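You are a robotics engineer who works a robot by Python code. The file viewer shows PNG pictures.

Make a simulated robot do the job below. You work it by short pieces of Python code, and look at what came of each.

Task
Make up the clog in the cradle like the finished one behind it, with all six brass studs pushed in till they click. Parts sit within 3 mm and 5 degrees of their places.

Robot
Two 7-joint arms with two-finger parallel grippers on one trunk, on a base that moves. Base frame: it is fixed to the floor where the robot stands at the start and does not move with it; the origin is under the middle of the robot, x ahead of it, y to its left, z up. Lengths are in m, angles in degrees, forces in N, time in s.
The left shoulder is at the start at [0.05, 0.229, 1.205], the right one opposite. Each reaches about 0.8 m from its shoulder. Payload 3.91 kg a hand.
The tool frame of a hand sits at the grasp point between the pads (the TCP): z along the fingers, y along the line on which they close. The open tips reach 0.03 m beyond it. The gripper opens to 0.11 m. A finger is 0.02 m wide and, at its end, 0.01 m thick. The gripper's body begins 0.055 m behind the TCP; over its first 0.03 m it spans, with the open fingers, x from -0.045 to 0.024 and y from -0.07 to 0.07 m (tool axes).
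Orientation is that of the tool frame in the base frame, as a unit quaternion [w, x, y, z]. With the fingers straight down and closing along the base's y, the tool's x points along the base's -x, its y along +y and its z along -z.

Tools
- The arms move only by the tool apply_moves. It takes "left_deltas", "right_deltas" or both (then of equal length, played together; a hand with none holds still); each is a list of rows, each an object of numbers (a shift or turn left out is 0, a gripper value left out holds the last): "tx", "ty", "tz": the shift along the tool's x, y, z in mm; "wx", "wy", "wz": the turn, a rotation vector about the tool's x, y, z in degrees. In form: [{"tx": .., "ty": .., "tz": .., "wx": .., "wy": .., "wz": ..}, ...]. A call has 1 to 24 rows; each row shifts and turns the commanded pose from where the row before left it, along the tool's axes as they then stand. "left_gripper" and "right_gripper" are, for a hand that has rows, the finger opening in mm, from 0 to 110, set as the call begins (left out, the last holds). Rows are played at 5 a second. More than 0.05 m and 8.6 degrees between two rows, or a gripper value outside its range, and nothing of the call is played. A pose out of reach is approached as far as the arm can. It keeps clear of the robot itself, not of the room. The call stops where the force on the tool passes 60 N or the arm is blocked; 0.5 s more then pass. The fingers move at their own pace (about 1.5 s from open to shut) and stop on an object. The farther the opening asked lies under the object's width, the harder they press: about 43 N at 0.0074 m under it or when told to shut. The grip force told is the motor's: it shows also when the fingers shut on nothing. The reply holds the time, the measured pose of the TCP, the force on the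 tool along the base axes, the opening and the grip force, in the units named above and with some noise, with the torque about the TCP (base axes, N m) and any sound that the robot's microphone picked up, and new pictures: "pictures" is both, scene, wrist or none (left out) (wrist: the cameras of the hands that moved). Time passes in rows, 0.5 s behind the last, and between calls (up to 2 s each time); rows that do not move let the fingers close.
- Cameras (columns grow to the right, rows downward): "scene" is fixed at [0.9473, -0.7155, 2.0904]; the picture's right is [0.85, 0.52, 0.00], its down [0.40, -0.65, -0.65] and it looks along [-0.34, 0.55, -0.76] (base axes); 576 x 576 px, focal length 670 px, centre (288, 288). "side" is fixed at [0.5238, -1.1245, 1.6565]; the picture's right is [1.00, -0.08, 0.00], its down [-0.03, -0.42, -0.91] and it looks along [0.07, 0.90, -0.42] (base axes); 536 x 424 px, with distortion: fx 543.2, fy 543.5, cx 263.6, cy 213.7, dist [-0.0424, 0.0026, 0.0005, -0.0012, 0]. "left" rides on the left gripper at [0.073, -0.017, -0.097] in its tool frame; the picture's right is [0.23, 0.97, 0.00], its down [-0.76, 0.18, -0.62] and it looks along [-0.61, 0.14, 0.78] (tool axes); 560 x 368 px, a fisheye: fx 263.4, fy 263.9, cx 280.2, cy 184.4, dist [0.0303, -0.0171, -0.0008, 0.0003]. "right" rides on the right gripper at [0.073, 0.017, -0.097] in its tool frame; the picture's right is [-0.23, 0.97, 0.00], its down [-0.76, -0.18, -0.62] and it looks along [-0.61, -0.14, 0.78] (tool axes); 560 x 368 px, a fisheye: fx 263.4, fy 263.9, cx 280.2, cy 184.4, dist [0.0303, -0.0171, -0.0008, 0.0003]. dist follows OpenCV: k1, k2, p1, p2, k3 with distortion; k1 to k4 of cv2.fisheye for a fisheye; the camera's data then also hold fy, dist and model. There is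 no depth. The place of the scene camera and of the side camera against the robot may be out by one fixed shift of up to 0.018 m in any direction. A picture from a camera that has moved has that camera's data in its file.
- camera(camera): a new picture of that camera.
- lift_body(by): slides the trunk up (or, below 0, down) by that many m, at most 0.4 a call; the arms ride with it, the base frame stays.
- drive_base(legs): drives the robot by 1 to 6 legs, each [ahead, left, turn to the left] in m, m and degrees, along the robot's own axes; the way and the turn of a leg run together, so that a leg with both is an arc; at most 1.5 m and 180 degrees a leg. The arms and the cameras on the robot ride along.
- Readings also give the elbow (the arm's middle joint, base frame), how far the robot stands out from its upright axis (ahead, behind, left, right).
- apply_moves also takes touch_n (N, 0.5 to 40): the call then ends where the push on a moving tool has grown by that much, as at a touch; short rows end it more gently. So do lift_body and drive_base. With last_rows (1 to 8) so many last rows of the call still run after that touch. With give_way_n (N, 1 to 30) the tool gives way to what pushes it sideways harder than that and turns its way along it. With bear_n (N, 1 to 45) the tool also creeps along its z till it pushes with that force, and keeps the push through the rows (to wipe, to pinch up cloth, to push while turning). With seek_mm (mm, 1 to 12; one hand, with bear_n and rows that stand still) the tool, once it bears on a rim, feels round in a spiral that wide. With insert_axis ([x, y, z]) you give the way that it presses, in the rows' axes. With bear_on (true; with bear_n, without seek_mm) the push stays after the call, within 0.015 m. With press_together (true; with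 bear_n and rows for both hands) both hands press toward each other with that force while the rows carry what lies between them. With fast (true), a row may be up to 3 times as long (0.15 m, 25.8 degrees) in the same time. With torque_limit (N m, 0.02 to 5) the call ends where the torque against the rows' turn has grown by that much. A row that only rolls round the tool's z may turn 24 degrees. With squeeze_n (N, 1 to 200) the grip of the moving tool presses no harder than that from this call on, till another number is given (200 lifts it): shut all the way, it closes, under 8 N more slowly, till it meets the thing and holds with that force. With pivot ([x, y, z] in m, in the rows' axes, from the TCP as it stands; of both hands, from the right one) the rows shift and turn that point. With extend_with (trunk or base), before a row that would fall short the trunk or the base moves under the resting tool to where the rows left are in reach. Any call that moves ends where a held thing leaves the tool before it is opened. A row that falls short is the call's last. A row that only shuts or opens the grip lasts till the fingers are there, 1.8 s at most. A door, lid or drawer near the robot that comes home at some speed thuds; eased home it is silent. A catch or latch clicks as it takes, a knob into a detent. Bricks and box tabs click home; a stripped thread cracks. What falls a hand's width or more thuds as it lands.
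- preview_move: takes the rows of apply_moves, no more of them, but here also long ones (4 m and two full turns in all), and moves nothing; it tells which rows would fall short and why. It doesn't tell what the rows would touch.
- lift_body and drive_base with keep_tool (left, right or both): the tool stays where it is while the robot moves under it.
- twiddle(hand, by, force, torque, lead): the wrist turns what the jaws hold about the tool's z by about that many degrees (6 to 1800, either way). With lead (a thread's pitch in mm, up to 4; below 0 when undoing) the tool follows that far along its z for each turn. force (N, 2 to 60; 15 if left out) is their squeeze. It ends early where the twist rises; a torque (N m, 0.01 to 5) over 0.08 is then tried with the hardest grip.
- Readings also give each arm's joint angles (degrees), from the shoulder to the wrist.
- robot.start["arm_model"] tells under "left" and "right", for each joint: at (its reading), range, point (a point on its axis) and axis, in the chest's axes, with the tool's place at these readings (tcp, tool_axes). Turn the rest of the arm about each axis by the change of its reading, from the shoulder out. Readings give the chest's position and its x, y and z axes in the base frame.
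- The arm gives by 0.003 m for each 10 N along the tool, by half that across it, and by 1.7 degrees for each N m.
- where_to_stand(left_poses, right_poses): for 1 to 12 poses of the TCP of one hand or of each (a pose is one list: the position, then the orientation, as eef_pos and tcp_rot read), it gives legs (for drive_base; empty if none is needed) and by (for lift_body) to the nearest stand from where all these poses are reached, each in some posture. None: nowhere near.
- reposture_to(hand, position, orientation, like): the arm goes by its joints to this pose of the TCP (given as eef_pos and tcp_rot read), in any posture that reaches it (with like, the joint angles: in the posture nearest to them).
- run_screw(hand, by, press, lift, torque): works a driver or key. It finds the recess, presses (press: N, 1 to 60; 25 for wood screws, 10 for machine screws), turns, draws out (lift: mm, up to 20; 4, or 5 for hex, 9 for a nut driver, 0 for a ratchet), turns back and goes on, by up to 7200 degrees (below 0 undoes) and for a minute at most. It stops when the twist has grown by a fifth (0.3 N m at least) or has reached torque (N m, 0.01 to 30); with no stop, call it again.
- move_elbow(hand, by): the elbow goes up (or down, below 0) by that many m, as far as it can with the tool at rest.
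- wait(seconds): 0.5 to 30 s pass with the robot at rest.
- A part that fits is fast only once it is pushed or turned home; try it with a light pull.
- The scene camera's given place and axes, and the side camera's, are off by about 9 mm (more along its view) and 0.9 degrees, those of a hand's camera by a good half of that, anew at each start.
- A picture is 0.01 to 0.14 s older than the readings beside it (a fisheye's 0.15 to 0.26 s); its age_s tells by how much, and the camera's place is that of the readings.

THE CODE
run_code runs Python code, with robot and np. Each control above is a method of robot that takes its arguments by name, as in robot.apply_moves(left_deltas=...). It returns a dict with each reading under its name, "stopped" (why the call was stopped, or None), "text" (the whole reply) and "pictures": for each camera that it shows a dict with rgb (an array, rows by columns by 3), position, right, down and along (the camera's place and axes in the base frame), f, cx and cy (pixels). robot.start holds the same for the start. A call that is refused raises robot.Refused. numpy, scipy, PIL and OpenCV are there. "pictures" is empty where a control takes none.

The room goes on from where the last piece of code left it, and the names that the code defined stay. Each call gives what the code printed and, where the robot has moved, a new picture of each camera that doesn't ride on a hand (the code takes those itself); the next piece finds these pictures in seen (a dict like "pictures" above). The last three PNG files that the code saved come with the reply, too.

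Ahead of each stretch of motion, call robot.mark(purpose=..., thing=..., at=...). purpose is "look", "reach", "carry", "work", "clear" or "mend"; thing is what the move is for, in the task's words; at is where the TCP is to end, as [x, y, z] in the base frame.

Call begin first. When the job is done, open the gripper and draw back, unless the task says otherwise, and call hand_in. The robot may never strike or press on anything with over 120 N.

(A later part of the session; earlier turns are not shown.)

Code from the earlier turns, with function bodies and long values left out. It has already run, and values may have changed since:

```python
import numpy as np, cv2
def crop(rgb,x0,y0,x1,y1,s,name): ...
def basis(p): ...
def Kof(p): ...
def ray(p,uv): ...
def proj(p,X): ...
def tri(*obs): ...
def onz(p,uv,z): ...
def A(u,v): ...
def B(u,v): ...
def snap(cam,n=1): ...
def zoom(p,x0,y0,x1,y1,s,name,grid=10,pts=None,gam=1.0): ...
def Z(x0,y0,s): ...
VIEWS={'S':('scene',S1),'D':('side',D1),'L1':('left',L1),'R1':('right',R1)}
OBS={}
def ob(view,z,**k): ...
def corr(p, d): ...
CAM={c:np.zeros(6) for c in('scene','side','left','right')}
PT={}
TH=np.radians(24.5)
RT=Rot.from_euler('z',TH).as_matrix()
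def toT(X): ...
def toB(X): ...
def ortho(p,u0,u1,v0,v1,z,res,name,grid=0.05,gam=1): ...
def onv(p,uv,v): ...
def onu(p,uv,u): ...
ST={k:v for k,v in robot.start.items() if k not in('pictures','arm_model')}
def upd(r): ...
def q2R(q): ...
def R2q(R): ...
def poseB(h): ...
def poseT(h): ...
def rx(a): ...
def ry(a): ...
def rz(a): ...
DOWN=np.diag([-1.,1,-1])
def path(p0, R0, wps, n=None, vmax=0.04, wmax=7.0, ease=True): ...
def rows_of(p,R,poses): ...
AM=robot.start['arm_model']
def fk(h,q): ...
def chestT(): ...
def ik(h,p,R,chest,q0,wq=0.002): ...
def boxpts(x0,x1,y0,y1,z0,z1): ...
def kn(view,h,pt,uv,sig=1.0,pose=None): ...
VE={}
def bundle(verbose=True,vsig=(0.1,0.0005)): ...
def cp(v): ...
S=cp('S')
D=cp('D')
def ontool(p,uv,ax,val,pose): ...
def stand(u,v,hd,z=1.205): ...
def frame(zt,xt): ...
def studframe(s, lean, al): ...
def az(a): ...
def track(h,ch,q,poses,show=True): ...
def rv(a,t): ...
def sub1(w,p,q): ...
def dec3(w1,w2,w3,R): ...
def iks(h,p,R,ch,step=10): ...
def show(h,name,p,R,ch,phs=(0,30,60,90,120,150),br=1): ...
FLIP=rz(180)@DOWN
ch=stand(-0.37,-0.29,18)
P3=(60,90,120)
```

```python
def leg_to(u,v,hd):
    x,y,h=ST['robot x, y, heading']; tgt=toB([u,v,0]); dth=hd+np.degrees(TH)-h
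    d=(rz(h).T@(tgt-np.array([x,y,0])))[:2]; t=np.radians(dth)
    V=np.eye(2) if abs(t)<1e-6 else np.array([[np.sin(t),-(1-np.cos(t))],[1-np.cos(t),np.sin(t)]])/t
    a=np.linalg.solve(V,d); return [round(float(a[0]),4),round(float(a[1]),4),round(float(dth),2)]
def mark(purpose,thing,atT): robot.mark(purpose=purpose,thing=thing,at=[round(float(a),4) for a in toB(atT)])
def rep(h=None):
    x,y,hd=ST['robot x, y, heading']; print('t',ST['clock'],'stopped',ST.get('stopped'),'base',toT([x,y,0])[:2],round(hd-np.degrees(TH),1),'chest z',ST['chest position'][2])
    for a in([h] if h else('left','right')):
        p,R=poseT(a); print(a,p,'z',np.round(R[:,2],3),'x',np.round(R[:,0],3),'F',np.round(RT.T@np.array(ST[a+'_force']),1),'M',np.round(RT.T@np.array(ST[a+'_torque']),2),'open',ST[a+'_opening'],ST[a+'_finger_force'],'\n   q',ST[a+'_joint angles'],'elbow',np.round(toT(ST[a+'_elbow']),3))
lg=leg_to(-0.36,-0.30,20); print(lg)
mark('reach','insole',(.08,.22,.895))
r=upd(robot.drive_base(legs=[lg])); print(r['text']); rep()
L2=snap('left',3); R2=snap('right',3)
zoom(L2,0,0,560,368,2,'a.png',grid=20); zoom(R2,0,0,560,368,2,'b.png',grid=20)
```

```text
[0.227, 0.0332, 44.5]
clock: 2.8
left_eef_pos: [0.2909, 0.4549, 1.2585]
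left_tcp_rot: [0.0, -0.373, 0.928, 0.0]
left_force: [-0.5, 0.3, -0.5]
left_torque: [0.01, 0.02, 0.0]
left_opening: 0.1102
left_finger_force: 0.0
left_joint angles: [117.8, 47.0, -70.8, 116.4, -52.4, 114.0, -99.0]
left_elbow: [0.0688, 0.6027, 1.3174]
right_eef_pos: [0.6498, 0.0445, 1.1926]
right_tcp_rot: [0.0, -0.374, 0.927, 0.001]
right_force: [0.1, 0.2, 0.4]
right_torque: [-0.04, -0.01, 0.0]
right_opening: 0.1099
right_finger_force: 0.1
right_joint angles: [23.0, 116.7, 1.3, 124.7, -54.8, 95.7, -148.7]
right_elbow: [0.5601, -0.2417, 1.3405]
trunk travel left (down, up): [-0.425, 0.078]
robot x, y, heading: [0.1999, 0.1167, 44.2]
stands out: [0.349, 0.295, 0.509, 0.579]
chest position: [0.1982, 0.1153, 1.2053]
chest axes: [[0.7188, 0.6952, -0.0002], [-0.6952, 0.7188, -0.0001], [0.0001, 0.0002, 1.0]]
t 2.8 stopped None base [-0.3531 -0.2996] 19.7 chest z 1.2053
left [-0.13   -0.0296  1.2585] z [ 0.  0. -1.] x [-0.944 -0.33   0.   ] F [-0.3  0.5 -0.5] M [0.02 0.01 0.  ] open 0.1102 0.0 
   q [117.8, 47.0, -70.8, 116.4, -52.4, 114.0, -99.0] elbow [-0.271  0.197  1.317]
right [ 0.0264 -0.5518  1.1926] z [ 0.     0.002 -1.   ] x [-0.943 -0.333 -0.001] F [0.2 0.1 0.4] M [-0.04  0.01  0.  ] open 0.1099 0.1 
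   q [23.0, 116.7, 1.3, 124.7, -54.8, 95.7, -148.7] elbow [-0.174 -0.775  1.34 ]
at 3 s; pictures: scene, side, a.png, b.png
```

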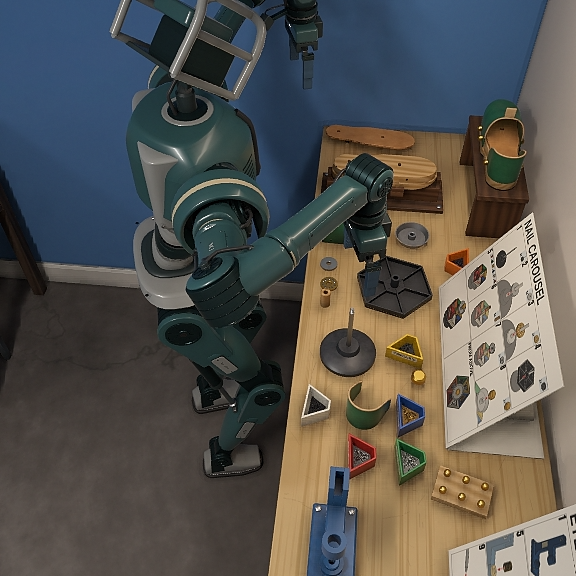

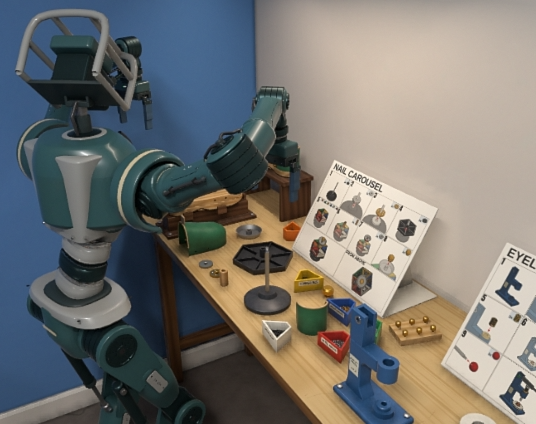

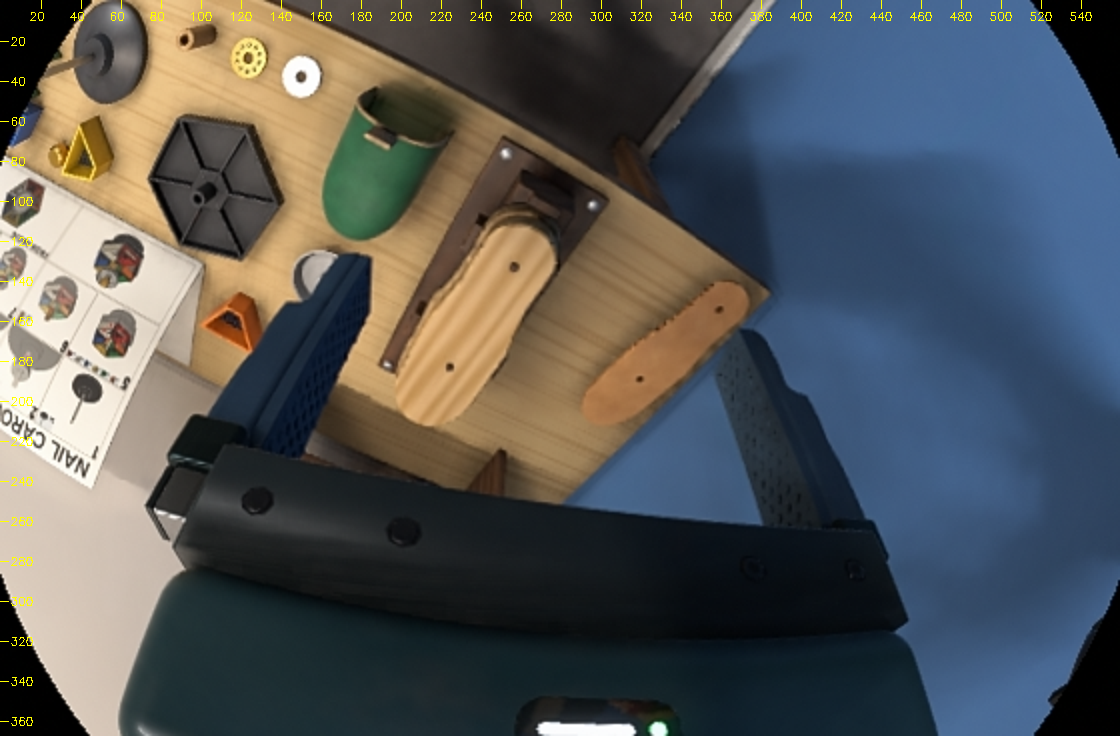

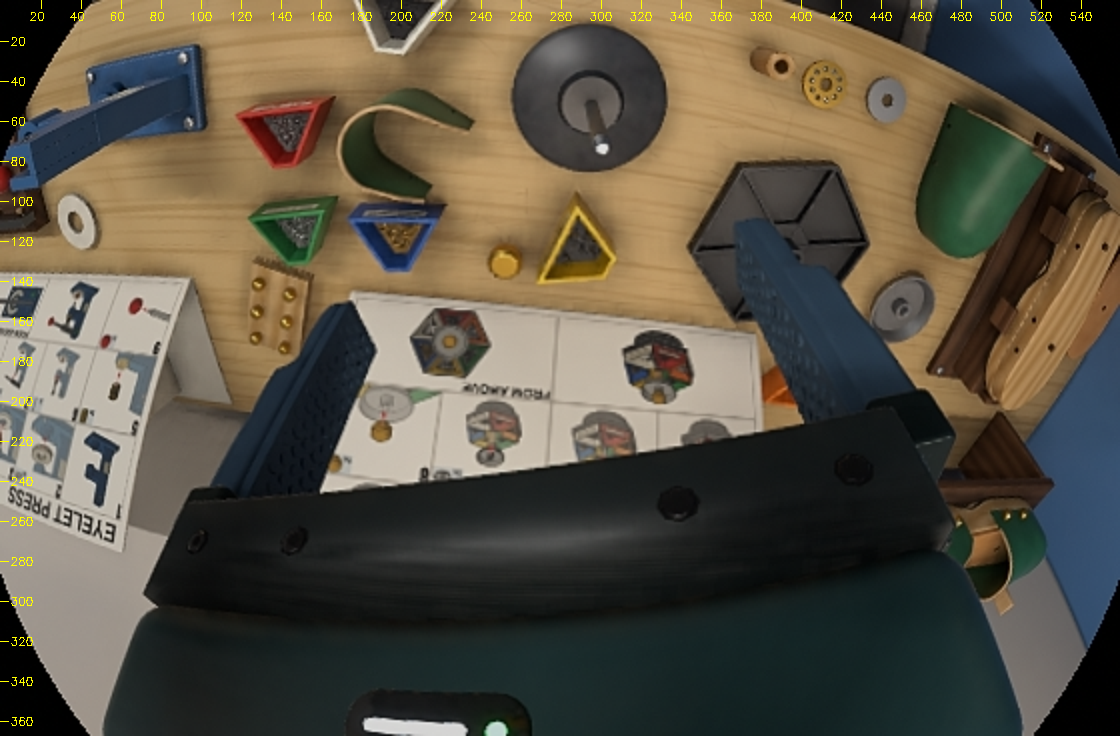

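```python
def blob(p,uv,r=3,dark=True,it=3):
    g=np.asarray(p['rgb'],float).mean(2); uv=np.array(uv,float)
    for _ in range(it):
        x0,y0=int(round(uv[0])),int(round(uv[1])); R_=int(r+2); yy,xx=np.mgrid[y0-R_:y0+R_+1,x0-R_:x0+R_+1]; w=g[yy,xx]; d=np.hypot(xx-uv[0],yy-uv[1])
        bg=np.median(w[(d>r)&(d<=r+2)]); s=(bg-w) if dark else (w-bg); s=s*(d<=r+.5); s=np.clip(s-0.3*s.max(),0,None)
        uv=np.array([(s*xx).sum(),(s*yy).sum()])/s.sum()
    return uv
def obb(view,z,r=3,dark=True,**k):
    for n,uv in k.items(): OBS.setdefault(n,{})[view]=tuple(blob(VIEWS[view][1],z(*uv),r,dark))
VIEWS['L2']=('left',L2); VIEWS['R2']=('right',R2); Z2=Z(0,0,2)
obb('L2',Z2,pegH=(514,267),pegT=(450,367),inH=(719,309),inT=(640,379),wash=(301,76),brass=(248,58))
obb('L2',Z2,dark=False,scrNR=(505,154),scrNL=(594,205),scrFR=(387,365))
ob('L2',Z2,card=(203,265),yelA=(64,176),tcorner=(771,293))
obb('R2',Z2,wash=(888,100),tube=(781,66),brass=(824,84),pegH=(1105,245),pegT=(1051,347),hR1=(1078,249),hR2=(1032,321),hR3=(1016,350),r=2)
ob('R2',Z2,rod=(602,149),b1=(290,294),b2=(287,322),b3=(284,347),b4=(259,284),b5=(257,312),b6=(256,339),knob=(505,263),card=(757,336),cardB=(352,292),prs=(187,122),blA=(444,206),rdA=(335,98),yelA=(539,283))
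for v in('L1','S','D'):
    for n in('pegH','pegT','inH','inT','hR1','hR2','hR3'):
        if v in OBS[n]: OBS[n][v]=tuple(blob(VIEWS[v][1],OBS[n][v],2))
for v in('L2','R2'):
    print(v,[(n,np.round(proj(cp(v),PT[n])-OBS[n][v],1).tolist()) for n in OBS if v in OBS[n] and n in PT])
bundle()
for n in('pegH','pegT','hR1','hR2','hR3','inH','inT','upR','upL','tcorner','b1','b6'): print(n,toT(PT[n]))
print({v:(np.degrees(e[:3]).round(2),(e[3:]*1e3).round(1)) for v,e in VE.items()})
zoom(L2,180,60,390,230,6,'a.png'); zoom(R2,110,30,250,190,7,'b.png'); zoom(R2,450,40,560,320,4,'c.png')
```

```text
L2 [('pegH', [-1.5, -1.2]), ('pegT', [-1.1, -1.0]), ('scrNR', [-1.3, -1.7]), ('scrNL', [-0.8, -1.6]), ('inH', [-1.0, -0.9]), ('inT', [-0.8, -0.9]), ('tcorner', [-1.3, -0.9]), ('scrFR', [-0.7, -1.2]), ('wash', [-1.1, -1.7]), ('brass', [-0.7, -1.8]), ('yelA', [-1.6, -2.5]), ('card', [-1.5, -1.1])]
R2 [('pegH', [-1.0, -0.8]), ('pegT', [-0.6, -0.6]), ('hR1', [-1.4, -0.8]), ('hR2', [-0.8, -0.5]), ('hR3', [-0.6, -0.2]), ('wash', [-1.7, -0.3]), ('tube', [-0.9, 0.7]), ('rod', [-0.6, -0.1]), ('brass', [-1.9, -1.6]), ('knob', [-1.0, 0.6]), ('prs', [-4.2, -30.2]), ('yelA', [-1.1, 1.0]), ('card', [-1.7, 0.8]), ('b1', [-1.5, 2.7]), ('b2', [-2.0, 2.7]), ('b3', [-1.2, 2.9]), ('b4', [-1.8, 2.5]), ('b5', [-1.7, 2.7]), ('b6', [-1.5, 2.1]), ('cardB', [-0.9, 2.1]), ('rdA', [-10.0, 5.3]), ('blA', [-5.5, 8.9])]
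scene [-0.3914  0.047   1.1489] [13.0193 10.5645 -1.9297]
side [0.3633 0.3312 1.0496] [6.4266 3.6837 2.9338]
left [0.1799 0.0896 0.3417] [ 2.2143 -4.6403 -9.1068]
right [-0.2188 -0.0935 -0.5304] [ 5.6784  2.5294 -1.6687]
[('D', 'rdA', [-1.3, 3.1]), ('D', 'blA', [-0.5, 1.8]), ('R2', 'prs', [-0.4, -31.6]), ('R2', 'rdA', [-0.3, 2.3]), ('R2', 'blA', [-0.2, 6.0])]
pegH [-0.0042  0.0049  0.9533]
pegT [0.126  0.0042 0.9533]
hR1 [ 0.0116 -0.0284  0.9407]
hR2 [ 0.1058 -0.0379  0.9404]
hR3 [ 0.1463 -0.0375  0.9396]
inH [-0.0418  0.2397  0.8702]
inT [0.0872 0.224  0.8699]
upR [-0.0577 -0.1902  0.8493]
upL [-0.0541 -0.1005  0.8486]
tcorner [-0.0865  0.2943  0.844 ]
b1 [ 0.2252 -0.799   0.8729]
b6 [ 0.2845 -0.8538  0.8735]
{'L1': (array([ 0.01,  0.07, -0.04]), array([ 0.1, -0. , -0. ])), 'R1': (array([-0.02,  0.05,  0.  ]), array([ 0.1,  0.1, -0.1])), 'L2': (array([ 0.01, -0.05,  0.08]), array([-0. , -0. , -0.1])), 'R2': (array([-0.  , -0.07, -0.03]), array([-0., -0.,  0.]))}
at 3 s; pictures: a.png, b.png, c.png
```

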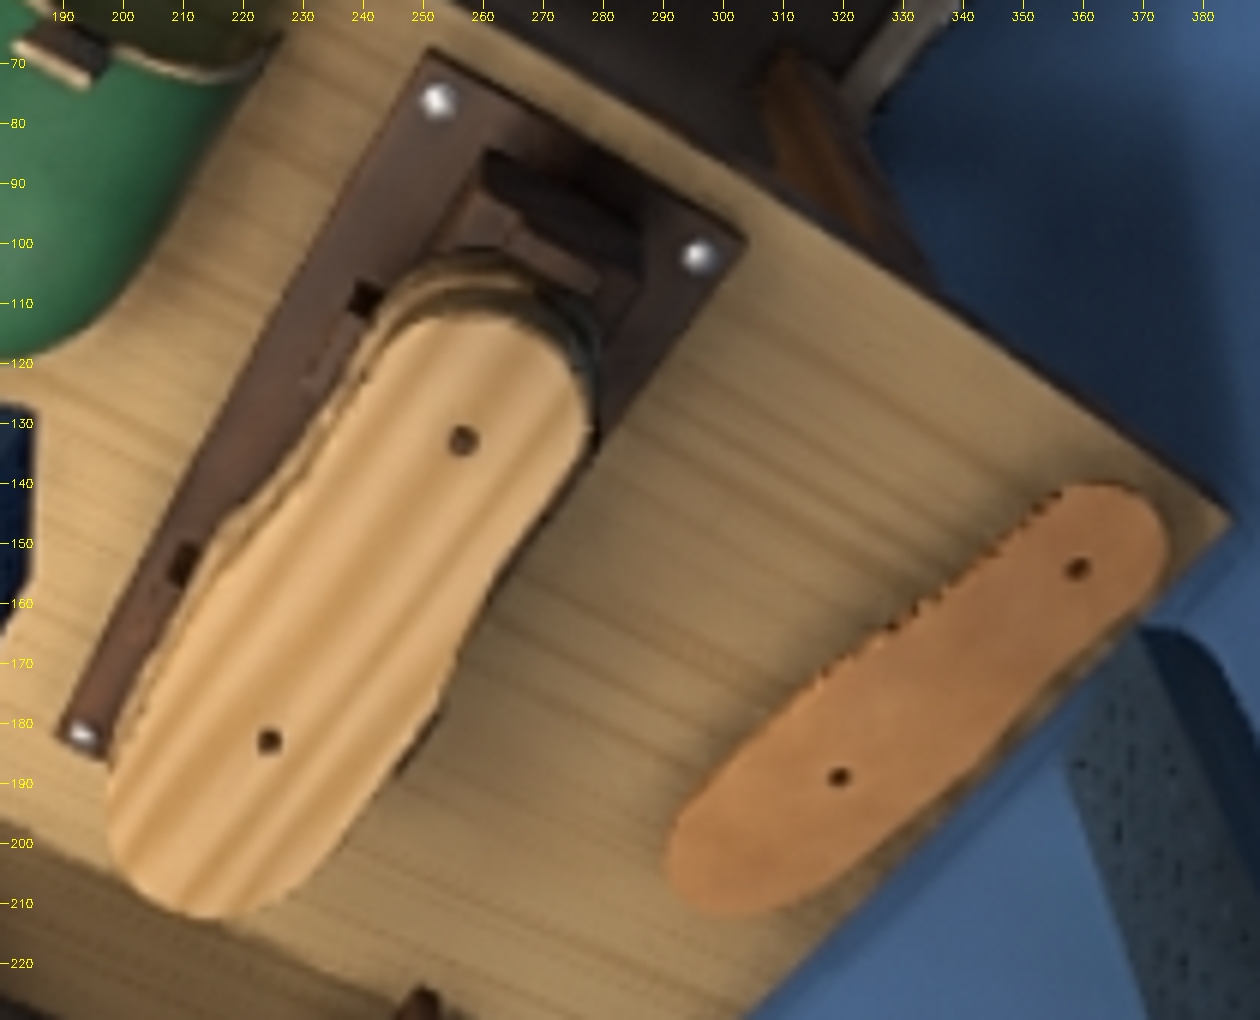

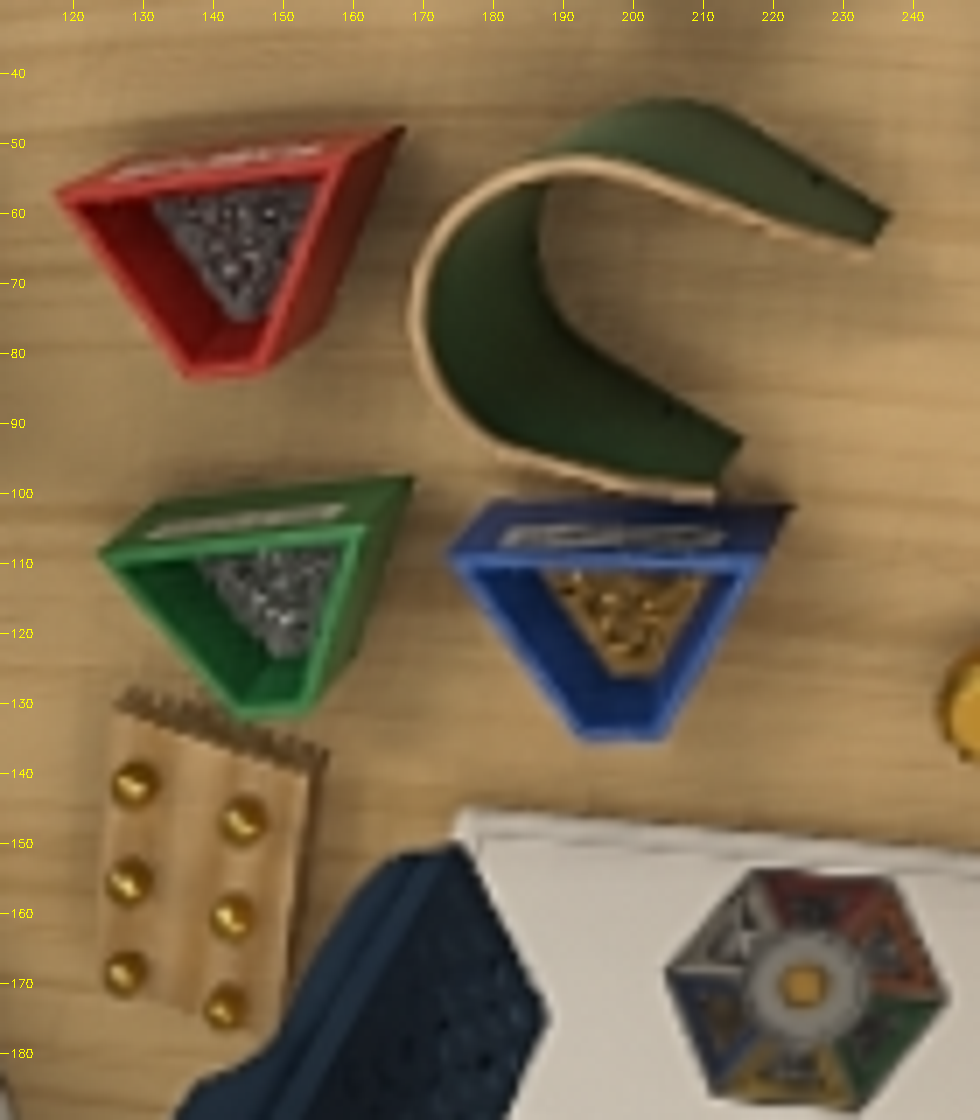

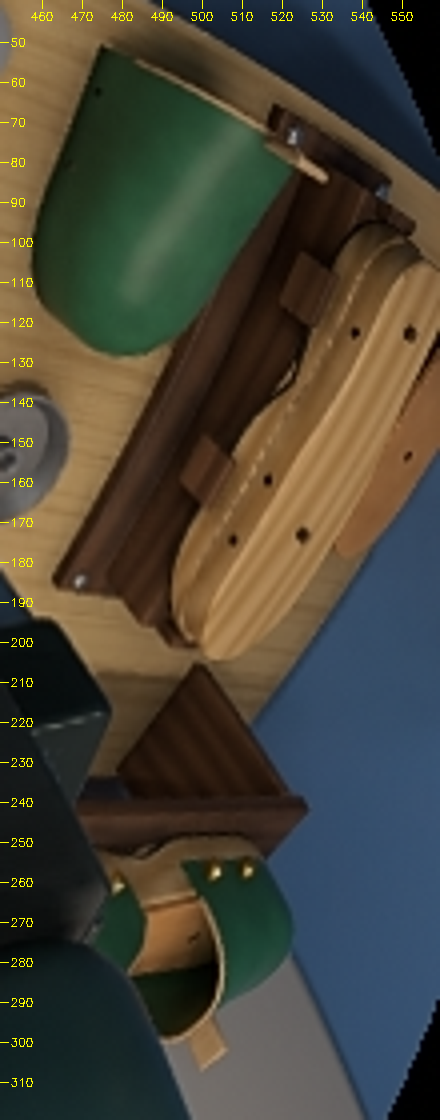

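```python
OBS['prs']['R2']=Z2(183,59); z=Z(110,30,7); OBS['rdA']['R2']=z(337,162); OBS['blA']['R2']=z(757,553)
ob('R2',z,b1=(243,818),b2=(232,916),b3=(225,1006),b4=(135,783),b5=(129,883),b6=(125,973))
bundle()
def move(h,wps,grip=None,n=None,vmax=0.04,wmax=7.5,ease=True,preview=True,hold=0,start=None,**kw):
    p,R=start or poseT(h); ps=path(p,R,[(np.array(a,float),b) for a,b in wps],n,vmax,wmax,ease); rows=rows_of(p,R,ps)+[{}]*hold
    rows=[r_ if r_ else {'tx':0} for r_ in rows]
    mt=max(np.linalg.norm([r_.get(k,0) for k in('tx','ty','tz')]) for r_ in rows); mw=max(np.linalg.norm([r_.get(k,0) for k in('wx','wy','wz')]) for r_ in rows)
    assert len(rows)<=24 and mt<=50 and mw<=8.6,(len(rows),mt,mw)
    if preview:
        t=robot.preview_move(**{h+'_deltas':rows})['text']
        if 'every row is in reach' not in t: print('PREVIEW:',t); raise RuntimeError('not in reach')
    a={h+'_deltas':rows}; a.update(kw)
    if grip is not None: a[h+'_gripper']=grip
    r=upd(robot.apply_moves(**a))
    for l in r['text'].split('\n'):
        if not any(l.startswith(s) for s in('left_','right_','clock','trunk travel','robot x','stands out','chest')): print('>>',l)
    rep(h); return r
def view(name,cam,n=3):
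    VIEWS[name]=(cam,snap(cam,n)); VPOSE[name]=poseB(cam) if cam in('left','right') else None; return VIEWS[name][1]
VPOSE={}
move('left',[((.085,.09,1.07),rz(-3)@FLIP)],grip=98)
L3=view('L3','left'); zoom(L3,0,0,560,368,2,'a.png',grid=20)
```

```text
scene [-0.4039  0.0806  1.187 ] [11.8064 10.5804 -3.2716]
side [0.3415 0.3201 1.0982] [7.1597 3.4401 2.1288]
left [0.1664 0.0425 0.3587] [ 2.3507 -4.7568 -9.5739]
right [-0.3796 -0.0852 -0.4669] [ 5.2516  0.7757 -1.4881]
[('R2', 'brass', [-0.3, -1.3])]
>> left joints allow a turn about the tool's z of: [190.0, -160.0]
t 8.0 stopped None base [-0.3528 -0.2995] 19.8 chest z 1.2054
left [0.0845 0.0907 1.0701] z [ 0.002 -0.    -1.   ] x [ 0.999 -0.051  0.002] F [-0.5  0.2  0. ] M [-0.   -0.03 -0.05] open 0.0976 0.1 
   q [107.5, 35.9, -108.1, 78.1, -74.5, 85.5, 16.9] elbow [-0.204  0.174  1.276]
at 8 s; pictures: scene, side, a.png
```

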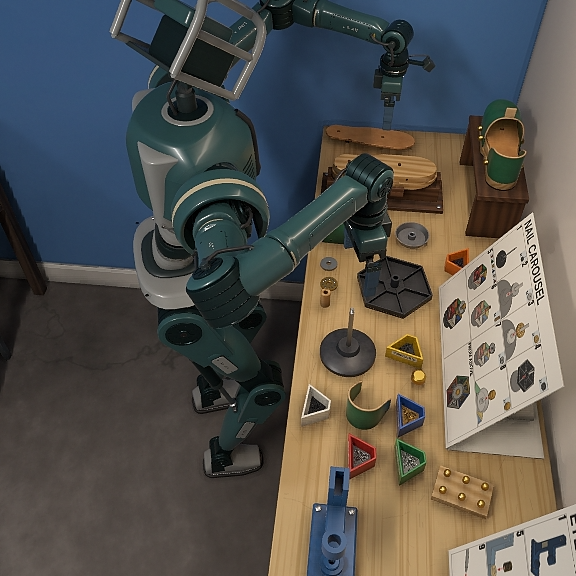

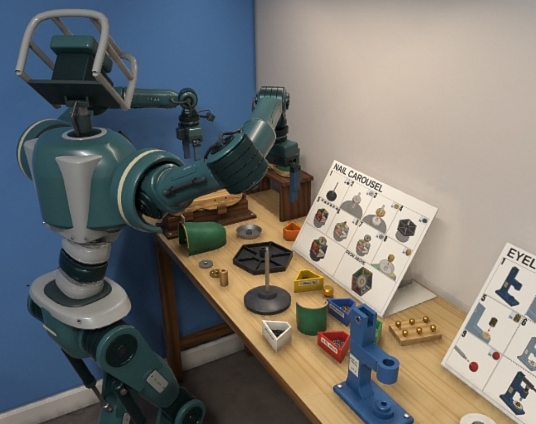

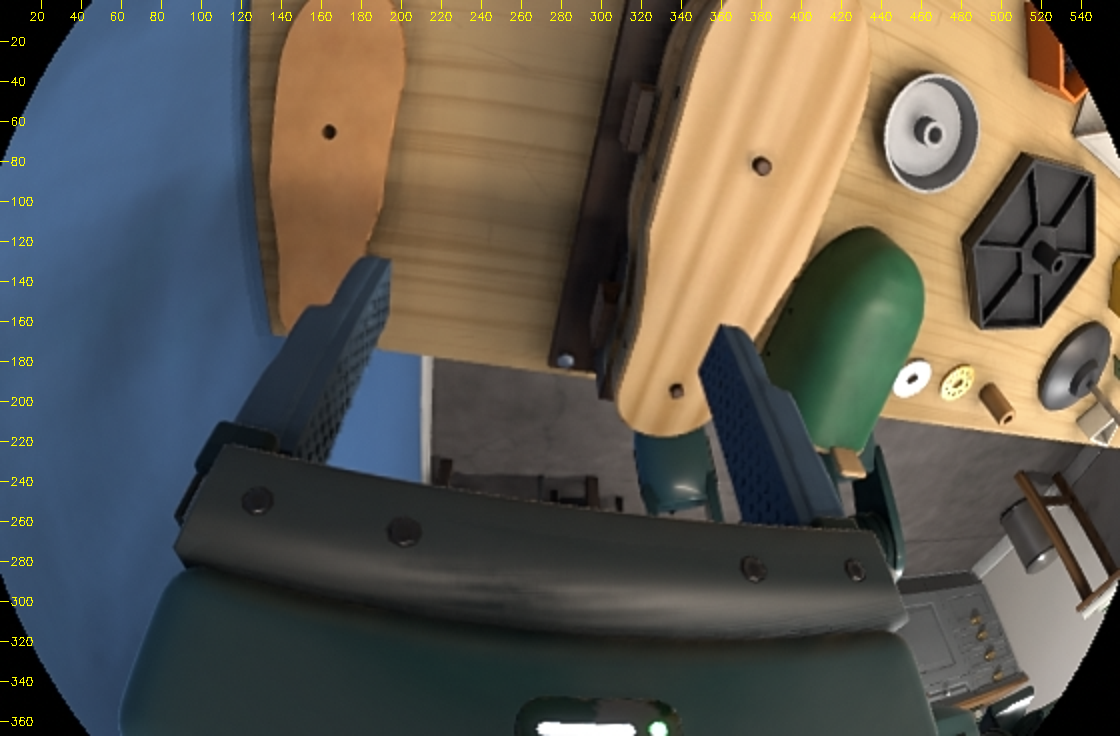

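```python
obb('L3',Z2,r=5,pegH=(676,391),pegT=(762,166),inT=(329,131))
obb('L3',Z2,dark=False,scrNL=(566,360))
ob('L3',Z2,wash=(912,378),brass=(958,383),tube=(1007,418),hub=(1056,266),uL2=(768,354),uL3=(790,310),hL3=(678,92),hL2=(656,177))
print([(n,np.round(proj(cp('L3'),PT[n])-OBS[n]['L3'],1).tolist()) for n in OBS if 'L3' in OBS[n] and n in PT])
bundle()
for n in('pegH','pegT','hR1','hR2','hR3','inH','inT','upR','upL','tcorner','b1','b6'): print(n,toT(PT[n]))
print({v:(np.degrees(e[:3]).round(2),(e[3:]*1e3).round(1)) for v,e in VE.items()})
zoom(L3,290,20,440,225,6,'a.png')
ortho(cp('L3'),-0.1,0.2,0.12,0.33,PT['inT'][2],0.0003,'b.png',grid=0.02);
ortho(cp('L3'),-0.07,0.24,-0.08,0.08,PT['pegT'][2]-.003,0.0003,'c.png',grid=0.02);
```

```text
[('pegH', [1.2, -0.3]), ('pegT', [1.8, -0.7]), ('scrNL', [1.1, 1.4]), ('inT', [0.8, -0.2]), ('wash', [1.5, 0.8]), ('tube', [1.9, 0.8]), ('hub', [1.5, -0.8]), ('brass', [1.1, 0.4])]
scene [-0.3726  0.0882  1.1443] [11.5641 11.2806 -3.3098]
side [0.3432 0.2864 1.0726] [7.8036 3.3164 1.8863]
left [0.0813 0.1427 0.3508] [  2.1256  -5.133  -10.8106]
right [-0.4042 -0.0648 -0.4932] [ 5.1659  0.7245 -1.784 ]
[('R2', 'brass', [-0.3, -1.3])]
pegH [-0.0046  0.0051  0.9535]
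pegT [0.1259 0.0046 0.9534]
hR1 [ 0.0116 -0.0277  0.9403]
hR2 [ 0.1059 -0.0374  0.9402]
hR3 [ 0.1464 -0.037   0.9395]
inH [-0.0418  0.2414  0.8693]
inT [0.0875 0.2252 0.8696]
upR [-0.0579 -0.19    0.8489]
upL [-0.0543 -0.1     0.8482]
tcorner [-0.0866  0.2965  0.8429]
b1 [ 0.225  -0.7996  0.8726]
b6 [ 0.2843 -0.8544  0.8729]
{'L1': (array([ 0.05,  0.  , -0.05]), array([ 0. , -0.2,  0.1])), 'R1': (array([-0.01,  0.04, -0.01]), array([ 0.1,  0. , -0.1])), 'L2': (array([ 0.01, -0.04,  0.08]), array([ 0., -0.,  0.])), 'R2': (array([-0.02, -0.05, -0.02]), array([ 0., -0.,  0.])), 'L3': (array([-0.05,  0.06,  0.  ]), array([ 0. ,  0.1, -0.3]))}
at 8 s; pictures: a.png, b.png, c.png
```

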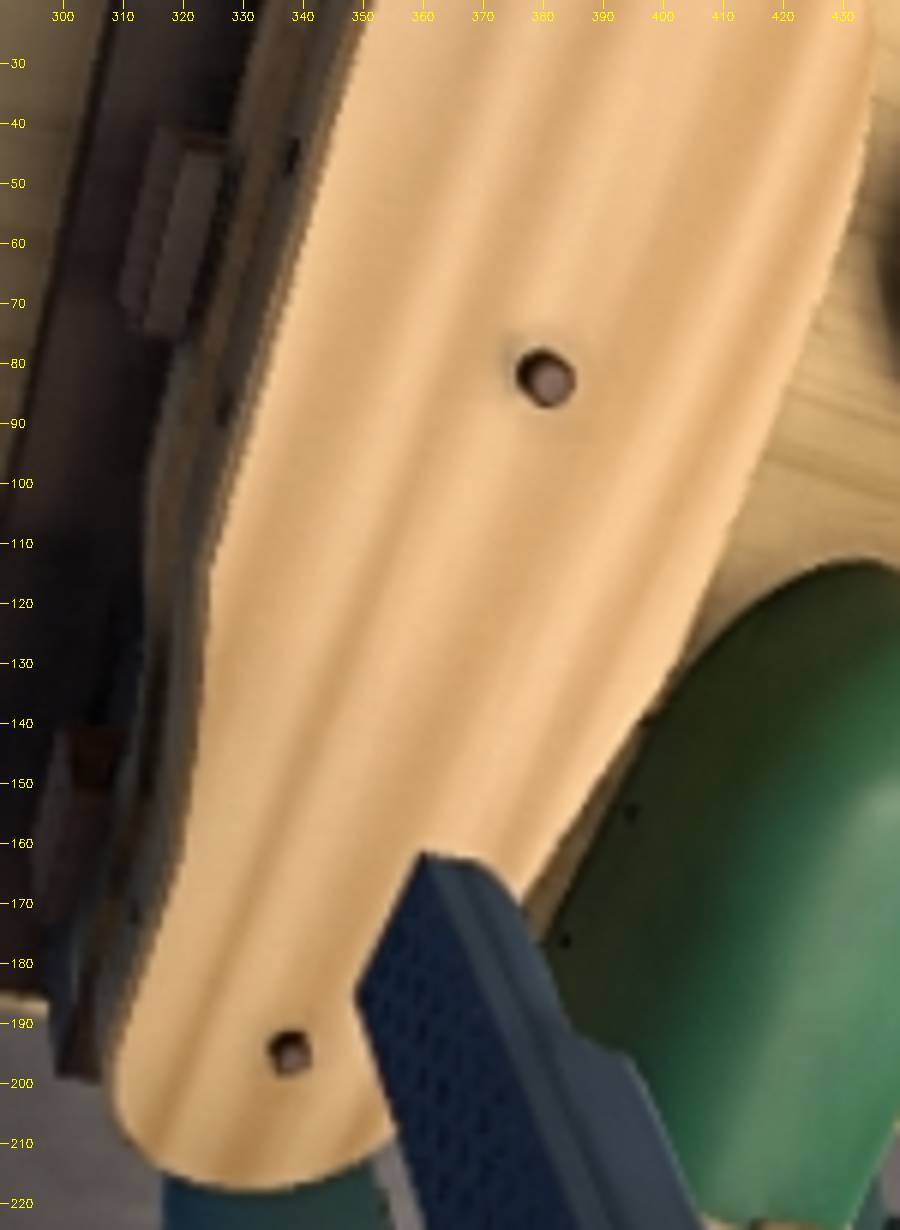

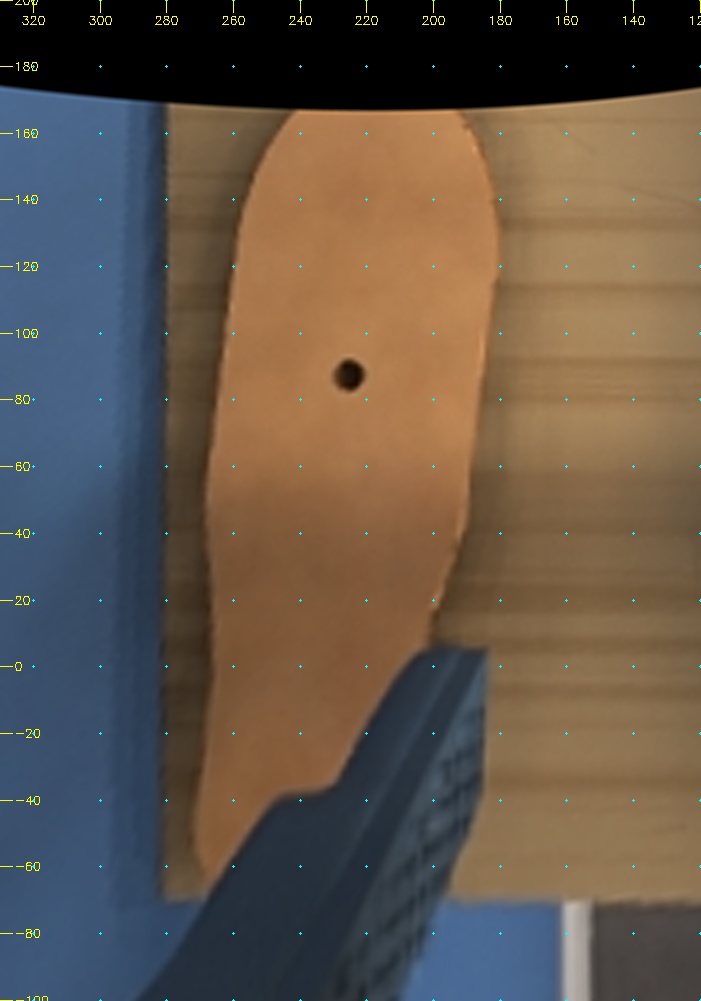

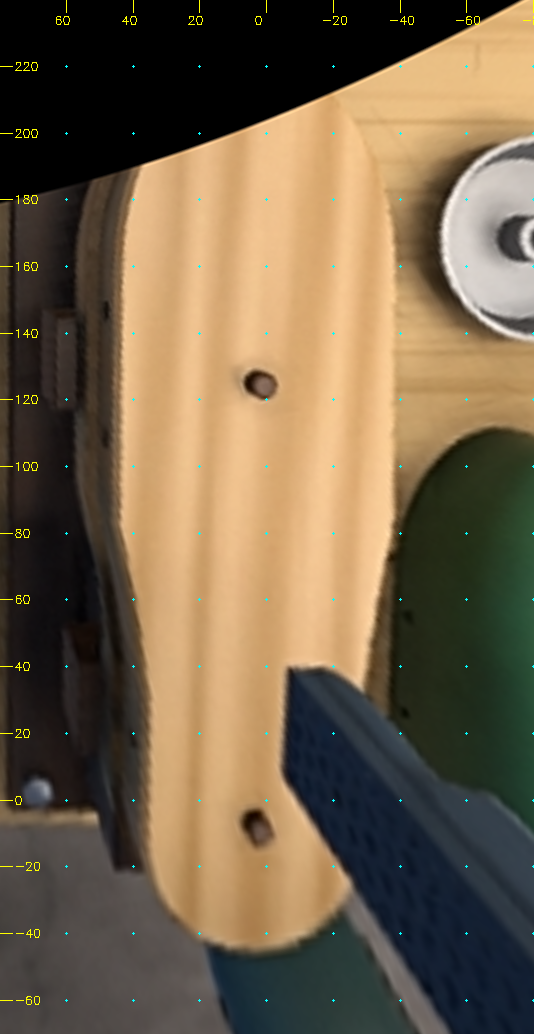

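```python
a,b=toT(PT['inH']),toT(PT['inT']); yaw_in=np.degrees(np.arctan2(*(b-a)[1::-1])); g=a+(b-a)*105/130; print(g,yaw_in)
mark('reach','insole',(g[0],g[1]-.003,.895))
move('left',[((.07,.19,1.0),rz(yaw_in)@FLIP),((g[0],.222,.925),rz(yaw_in)@FLIP)],grip=92,vmax=0.03)
L4=view('L4','left'); zoom(L4,0,0,560,368,2,'a.png',grid=20)
zoom(L4,150,110,230,190,10,'b.png',gam=.7); zoom(L4,320,140,400,220,10,'c.png',gam=.7)
```

```text
[0.0626 0.2283 0.8695] -7.165159986407031
>> left joints allow a turn about the tool's z of: [160.0, -180.0]
t 10.2 stopped None base [-0.3528 -0.2995] 19.8 chest z 1.2054
left [0.0626 0.2209 0.9252] z [-0.004 -0.001 -1.   ] x [ 0.993 -0.122 -0.004] F [ 0.1  0.  -0.1] M [ 0.01 -0.    0.  ] open 0.0922 0.1 
   q [90.7, 42.4, -110.3, 62.8, -80.3, 73.0, -7.8] elbow [-0.224  0.195  1.202]
at 10 s; pictures: scene, side, a.png, b.png, c.png
```

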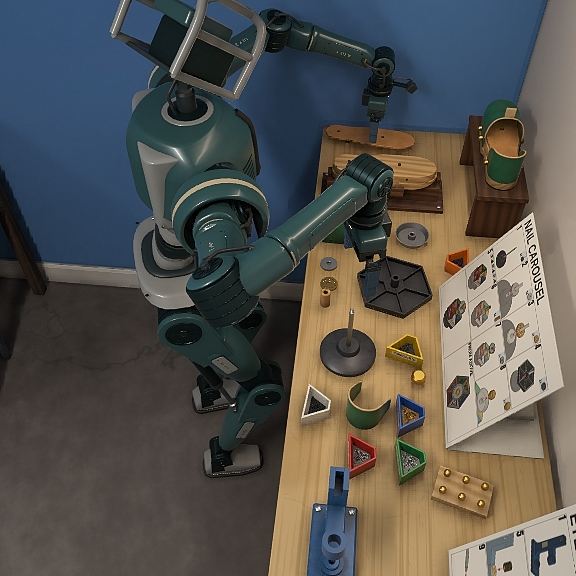

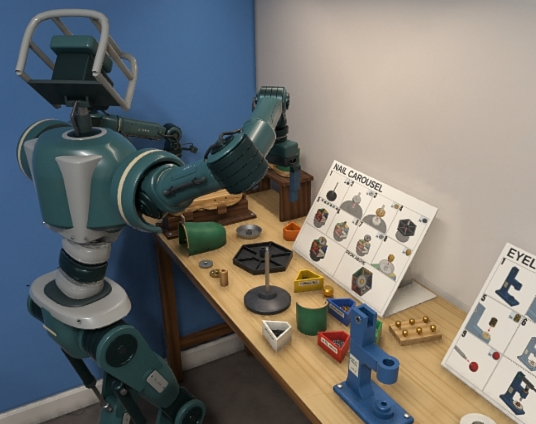

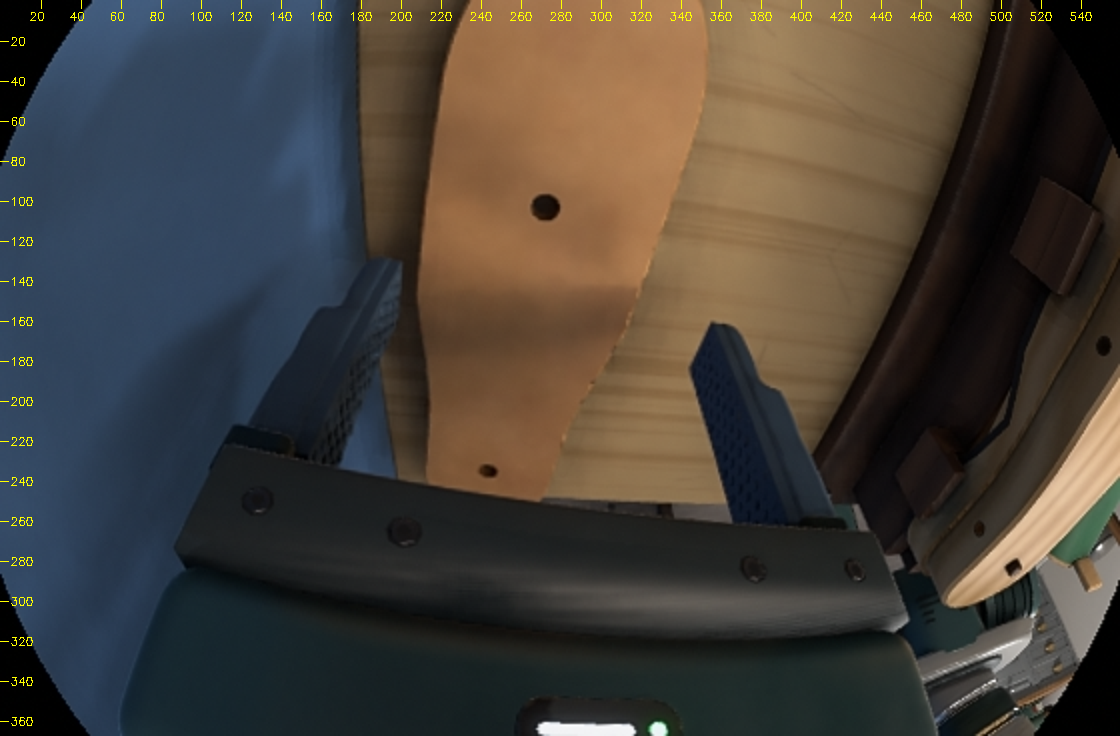

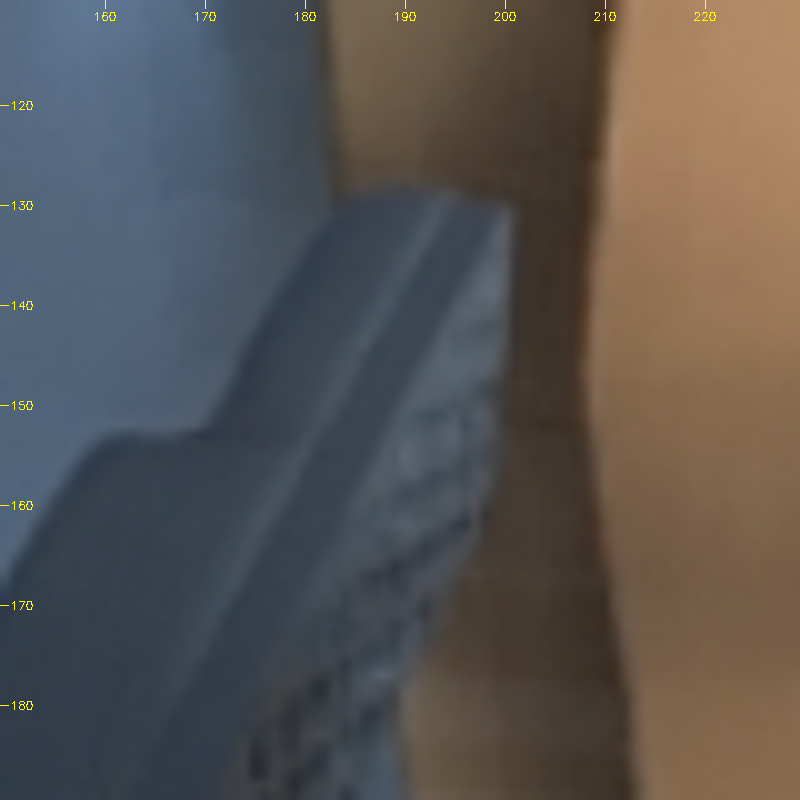

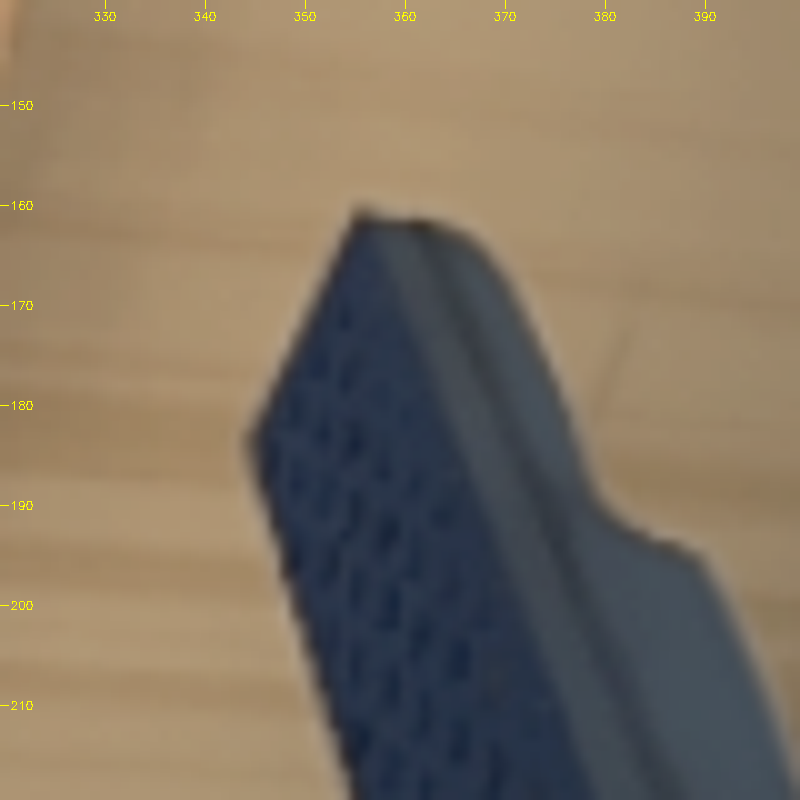

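```python
MOUNT={}
for h in('left','right'):
    p0=robot.start['pictures'][h]; pb=np.array(robot.start[h+'_eef_pos']); Rb=q2R(robot.start[h+'_tcp_rot'])
    MOUNT[h]=(Rb.T@(np.array(p0['position'])-pb),Rb.T@basis(p0)); print(h,MOUNT[h][0],MOUNT[h][1].T.ravel())
mp=(MOUNT['left'][0]+MOUNT['right'][0]*[1,-1,1])/2; mR=MOUNT['right'][1]; Mi=np.diag([1,-1,1.]); mL=Mi@mR@np.diag([-1,1,1.])
u_,s_,vt_=np.linalg.svd(mL+MOUNT['left'][1]); mL=u_@vt_
MOUNT={'left':(mp,mL),'right':(mp*[1,-1,1],Mi@mL@np.diag([-1,1,1.]))}
def toolpose(v):
    c,p=VIEWS[v]; Rb=basis(p)@MOUNT[c][1].T; return np.array(p['position'])-Rb@MOUNT[c][0],Rb
def toolcam(h):
    # the corrected hand camera in the tool's own frame
    p=dict(robot.start['pictures'][h]); p['position']=MOUNT[h][0]; p['right'],p['down'],p['along']=MOUNT[h][1].T; return corr(p,CAM[h])
o=.0461
for pt,uv in[((.01,-o,.03),Z(150,110,10)(511,207)),((.01,o,.03),Z(320,140,10)(356,210)),((-.01,o,.03),Z(320,140,10)(245,442))]:
    print(proj(toolcam('left'),pt),uv); kn('L4','left',pt,uv,0.6,pose=toolpose('L4'))
obb('L4',Z2,r=8,inT=(545,207)); obb('L4',Z2,r=5,inH=(488,470)); obb('L4',Z2,r=4,hL2=(1104,345),hL1=(979,528),pegH=(1013,567))
del OBS['hL2']['L3'],OBS['hL3']
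print([(n,np.round(proj(cp('L4'),PT[n])-OBS[n]['L4'],1).tolist()) for n in OBS if 'L4' in OBS[n] and n in PT])
bundle()
for n in('pegH','pegT','hR1','hR2','hR3','inH','inT','upR','upL','tcorner'): print(n,toT(PT[n]))
print({v:(np.degrees(e[:3]).round(2),(e[3:]*1e3).round(1)) for v,e in VE.items()})
for pt,uv in[((.01,-o,.03),Z(150,110,10)(511,207)),((.01,o,.03),Z(320,140,10)(356,210)),((-.01,o,.03),Z(320,140,10)(245,442))]: print(proj(toolcam('left'),pt),uv)
ortho(cp('L4'),-0.06,0.16,0.16,0.32,PT['inT'][2],0.0002,'b.png',grid=0.01);
zoom(L4,220,80,350,260,6,'a.png',gam=.7); zoom(L4,440,130,560,320,6,'c.png',gam=.6)
```

```text
left [ 0.0735 -0.0164 -0.0961] [ 0.2264  0.974   0.0012 -0.7607  0.1776 -0.6244 -0.6084  0.1405  0.7811]
right [ 0.0714  0.0178 -0.0972] [-0.2281  0.9736  0.0004 -0.7633 -0.1786 -0.6209 -0.6044 -0.1419  0.7839]
[200.9787 130.0625] (200.6, 130.2)
[353.4879 159.9194] (355.1, 160.5)
[342.0341 184.9257] (344.0, 183.7)
[('pegH', [0.6, 2.7]), ('inH', [0.0, 2.7]), ('inT', [1.2, 2.6])]
scene [-0.4728  0.0083  1.2141] [13.3263  9.6664 -4.905 ]
side [0.2081 0.2506 1.1518] [9.0353 1.4317 0.658 ]
left [0.1831 0.196  0.4003] [ 1.4063 -5.125  -9.6411]
right [-0.3544 -0.0935 -0.5217] [ 5.179   0.0797 -0.6045]
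[('R2', 'brass', [-0.4, -1.3]), ('L4', 'known', [-0.7, 1.6])]
pegH [-0.0047  0.0055  0.951 ]
pegT [0.1258 0.0047 0.9512]
hR1 [ 0.0114 -0.0277  0.9382]
hR2 [ 0.1059 -0.0373  0.938 ]
hR3 [ 0.1465 -0.0368  0.9371]
inH [-0.0418  0.2421  0.8663]
inT [0.0874 0.2263 0.8665]
upR [-0.0583 -0.1903  0.8471]
upL [-0.0548 -0.1002  0.8463]
tcorner [-0.0869  0.2976  0.84  ]
{'L1': (array([ 0.07, -0.02, -0.14]), array([ 0. , -0.2,  0.1])), 'R1': (array([-0.02,  0.04, -0.01]), array([ 0.1,  0.1, -0.1])), 'L2': (array([ 0.04, -0.01,  0.07]), array([ 0.1, -0.1,  0. ])), 'R2': (array([-0.01, -0.05, -0.02]), array([ 0. , -0.1,  0. ])), 'L3': (array([0.  , 0.04, 0.01]), array([-0. , -0.2, -0.3])), 'L4': (array([-0.07,  0.03,  0.03]), array([ 0. ,  0.4, -0.3]))}
[201.3154 130.1009] (200.6, 130.2)
[354.8696 160.1369] (355.1, 160.5)
[343.2816 185.3133] (344.0, 183.7)
at 10 s; pictures: b.png, a.png, c.png
```

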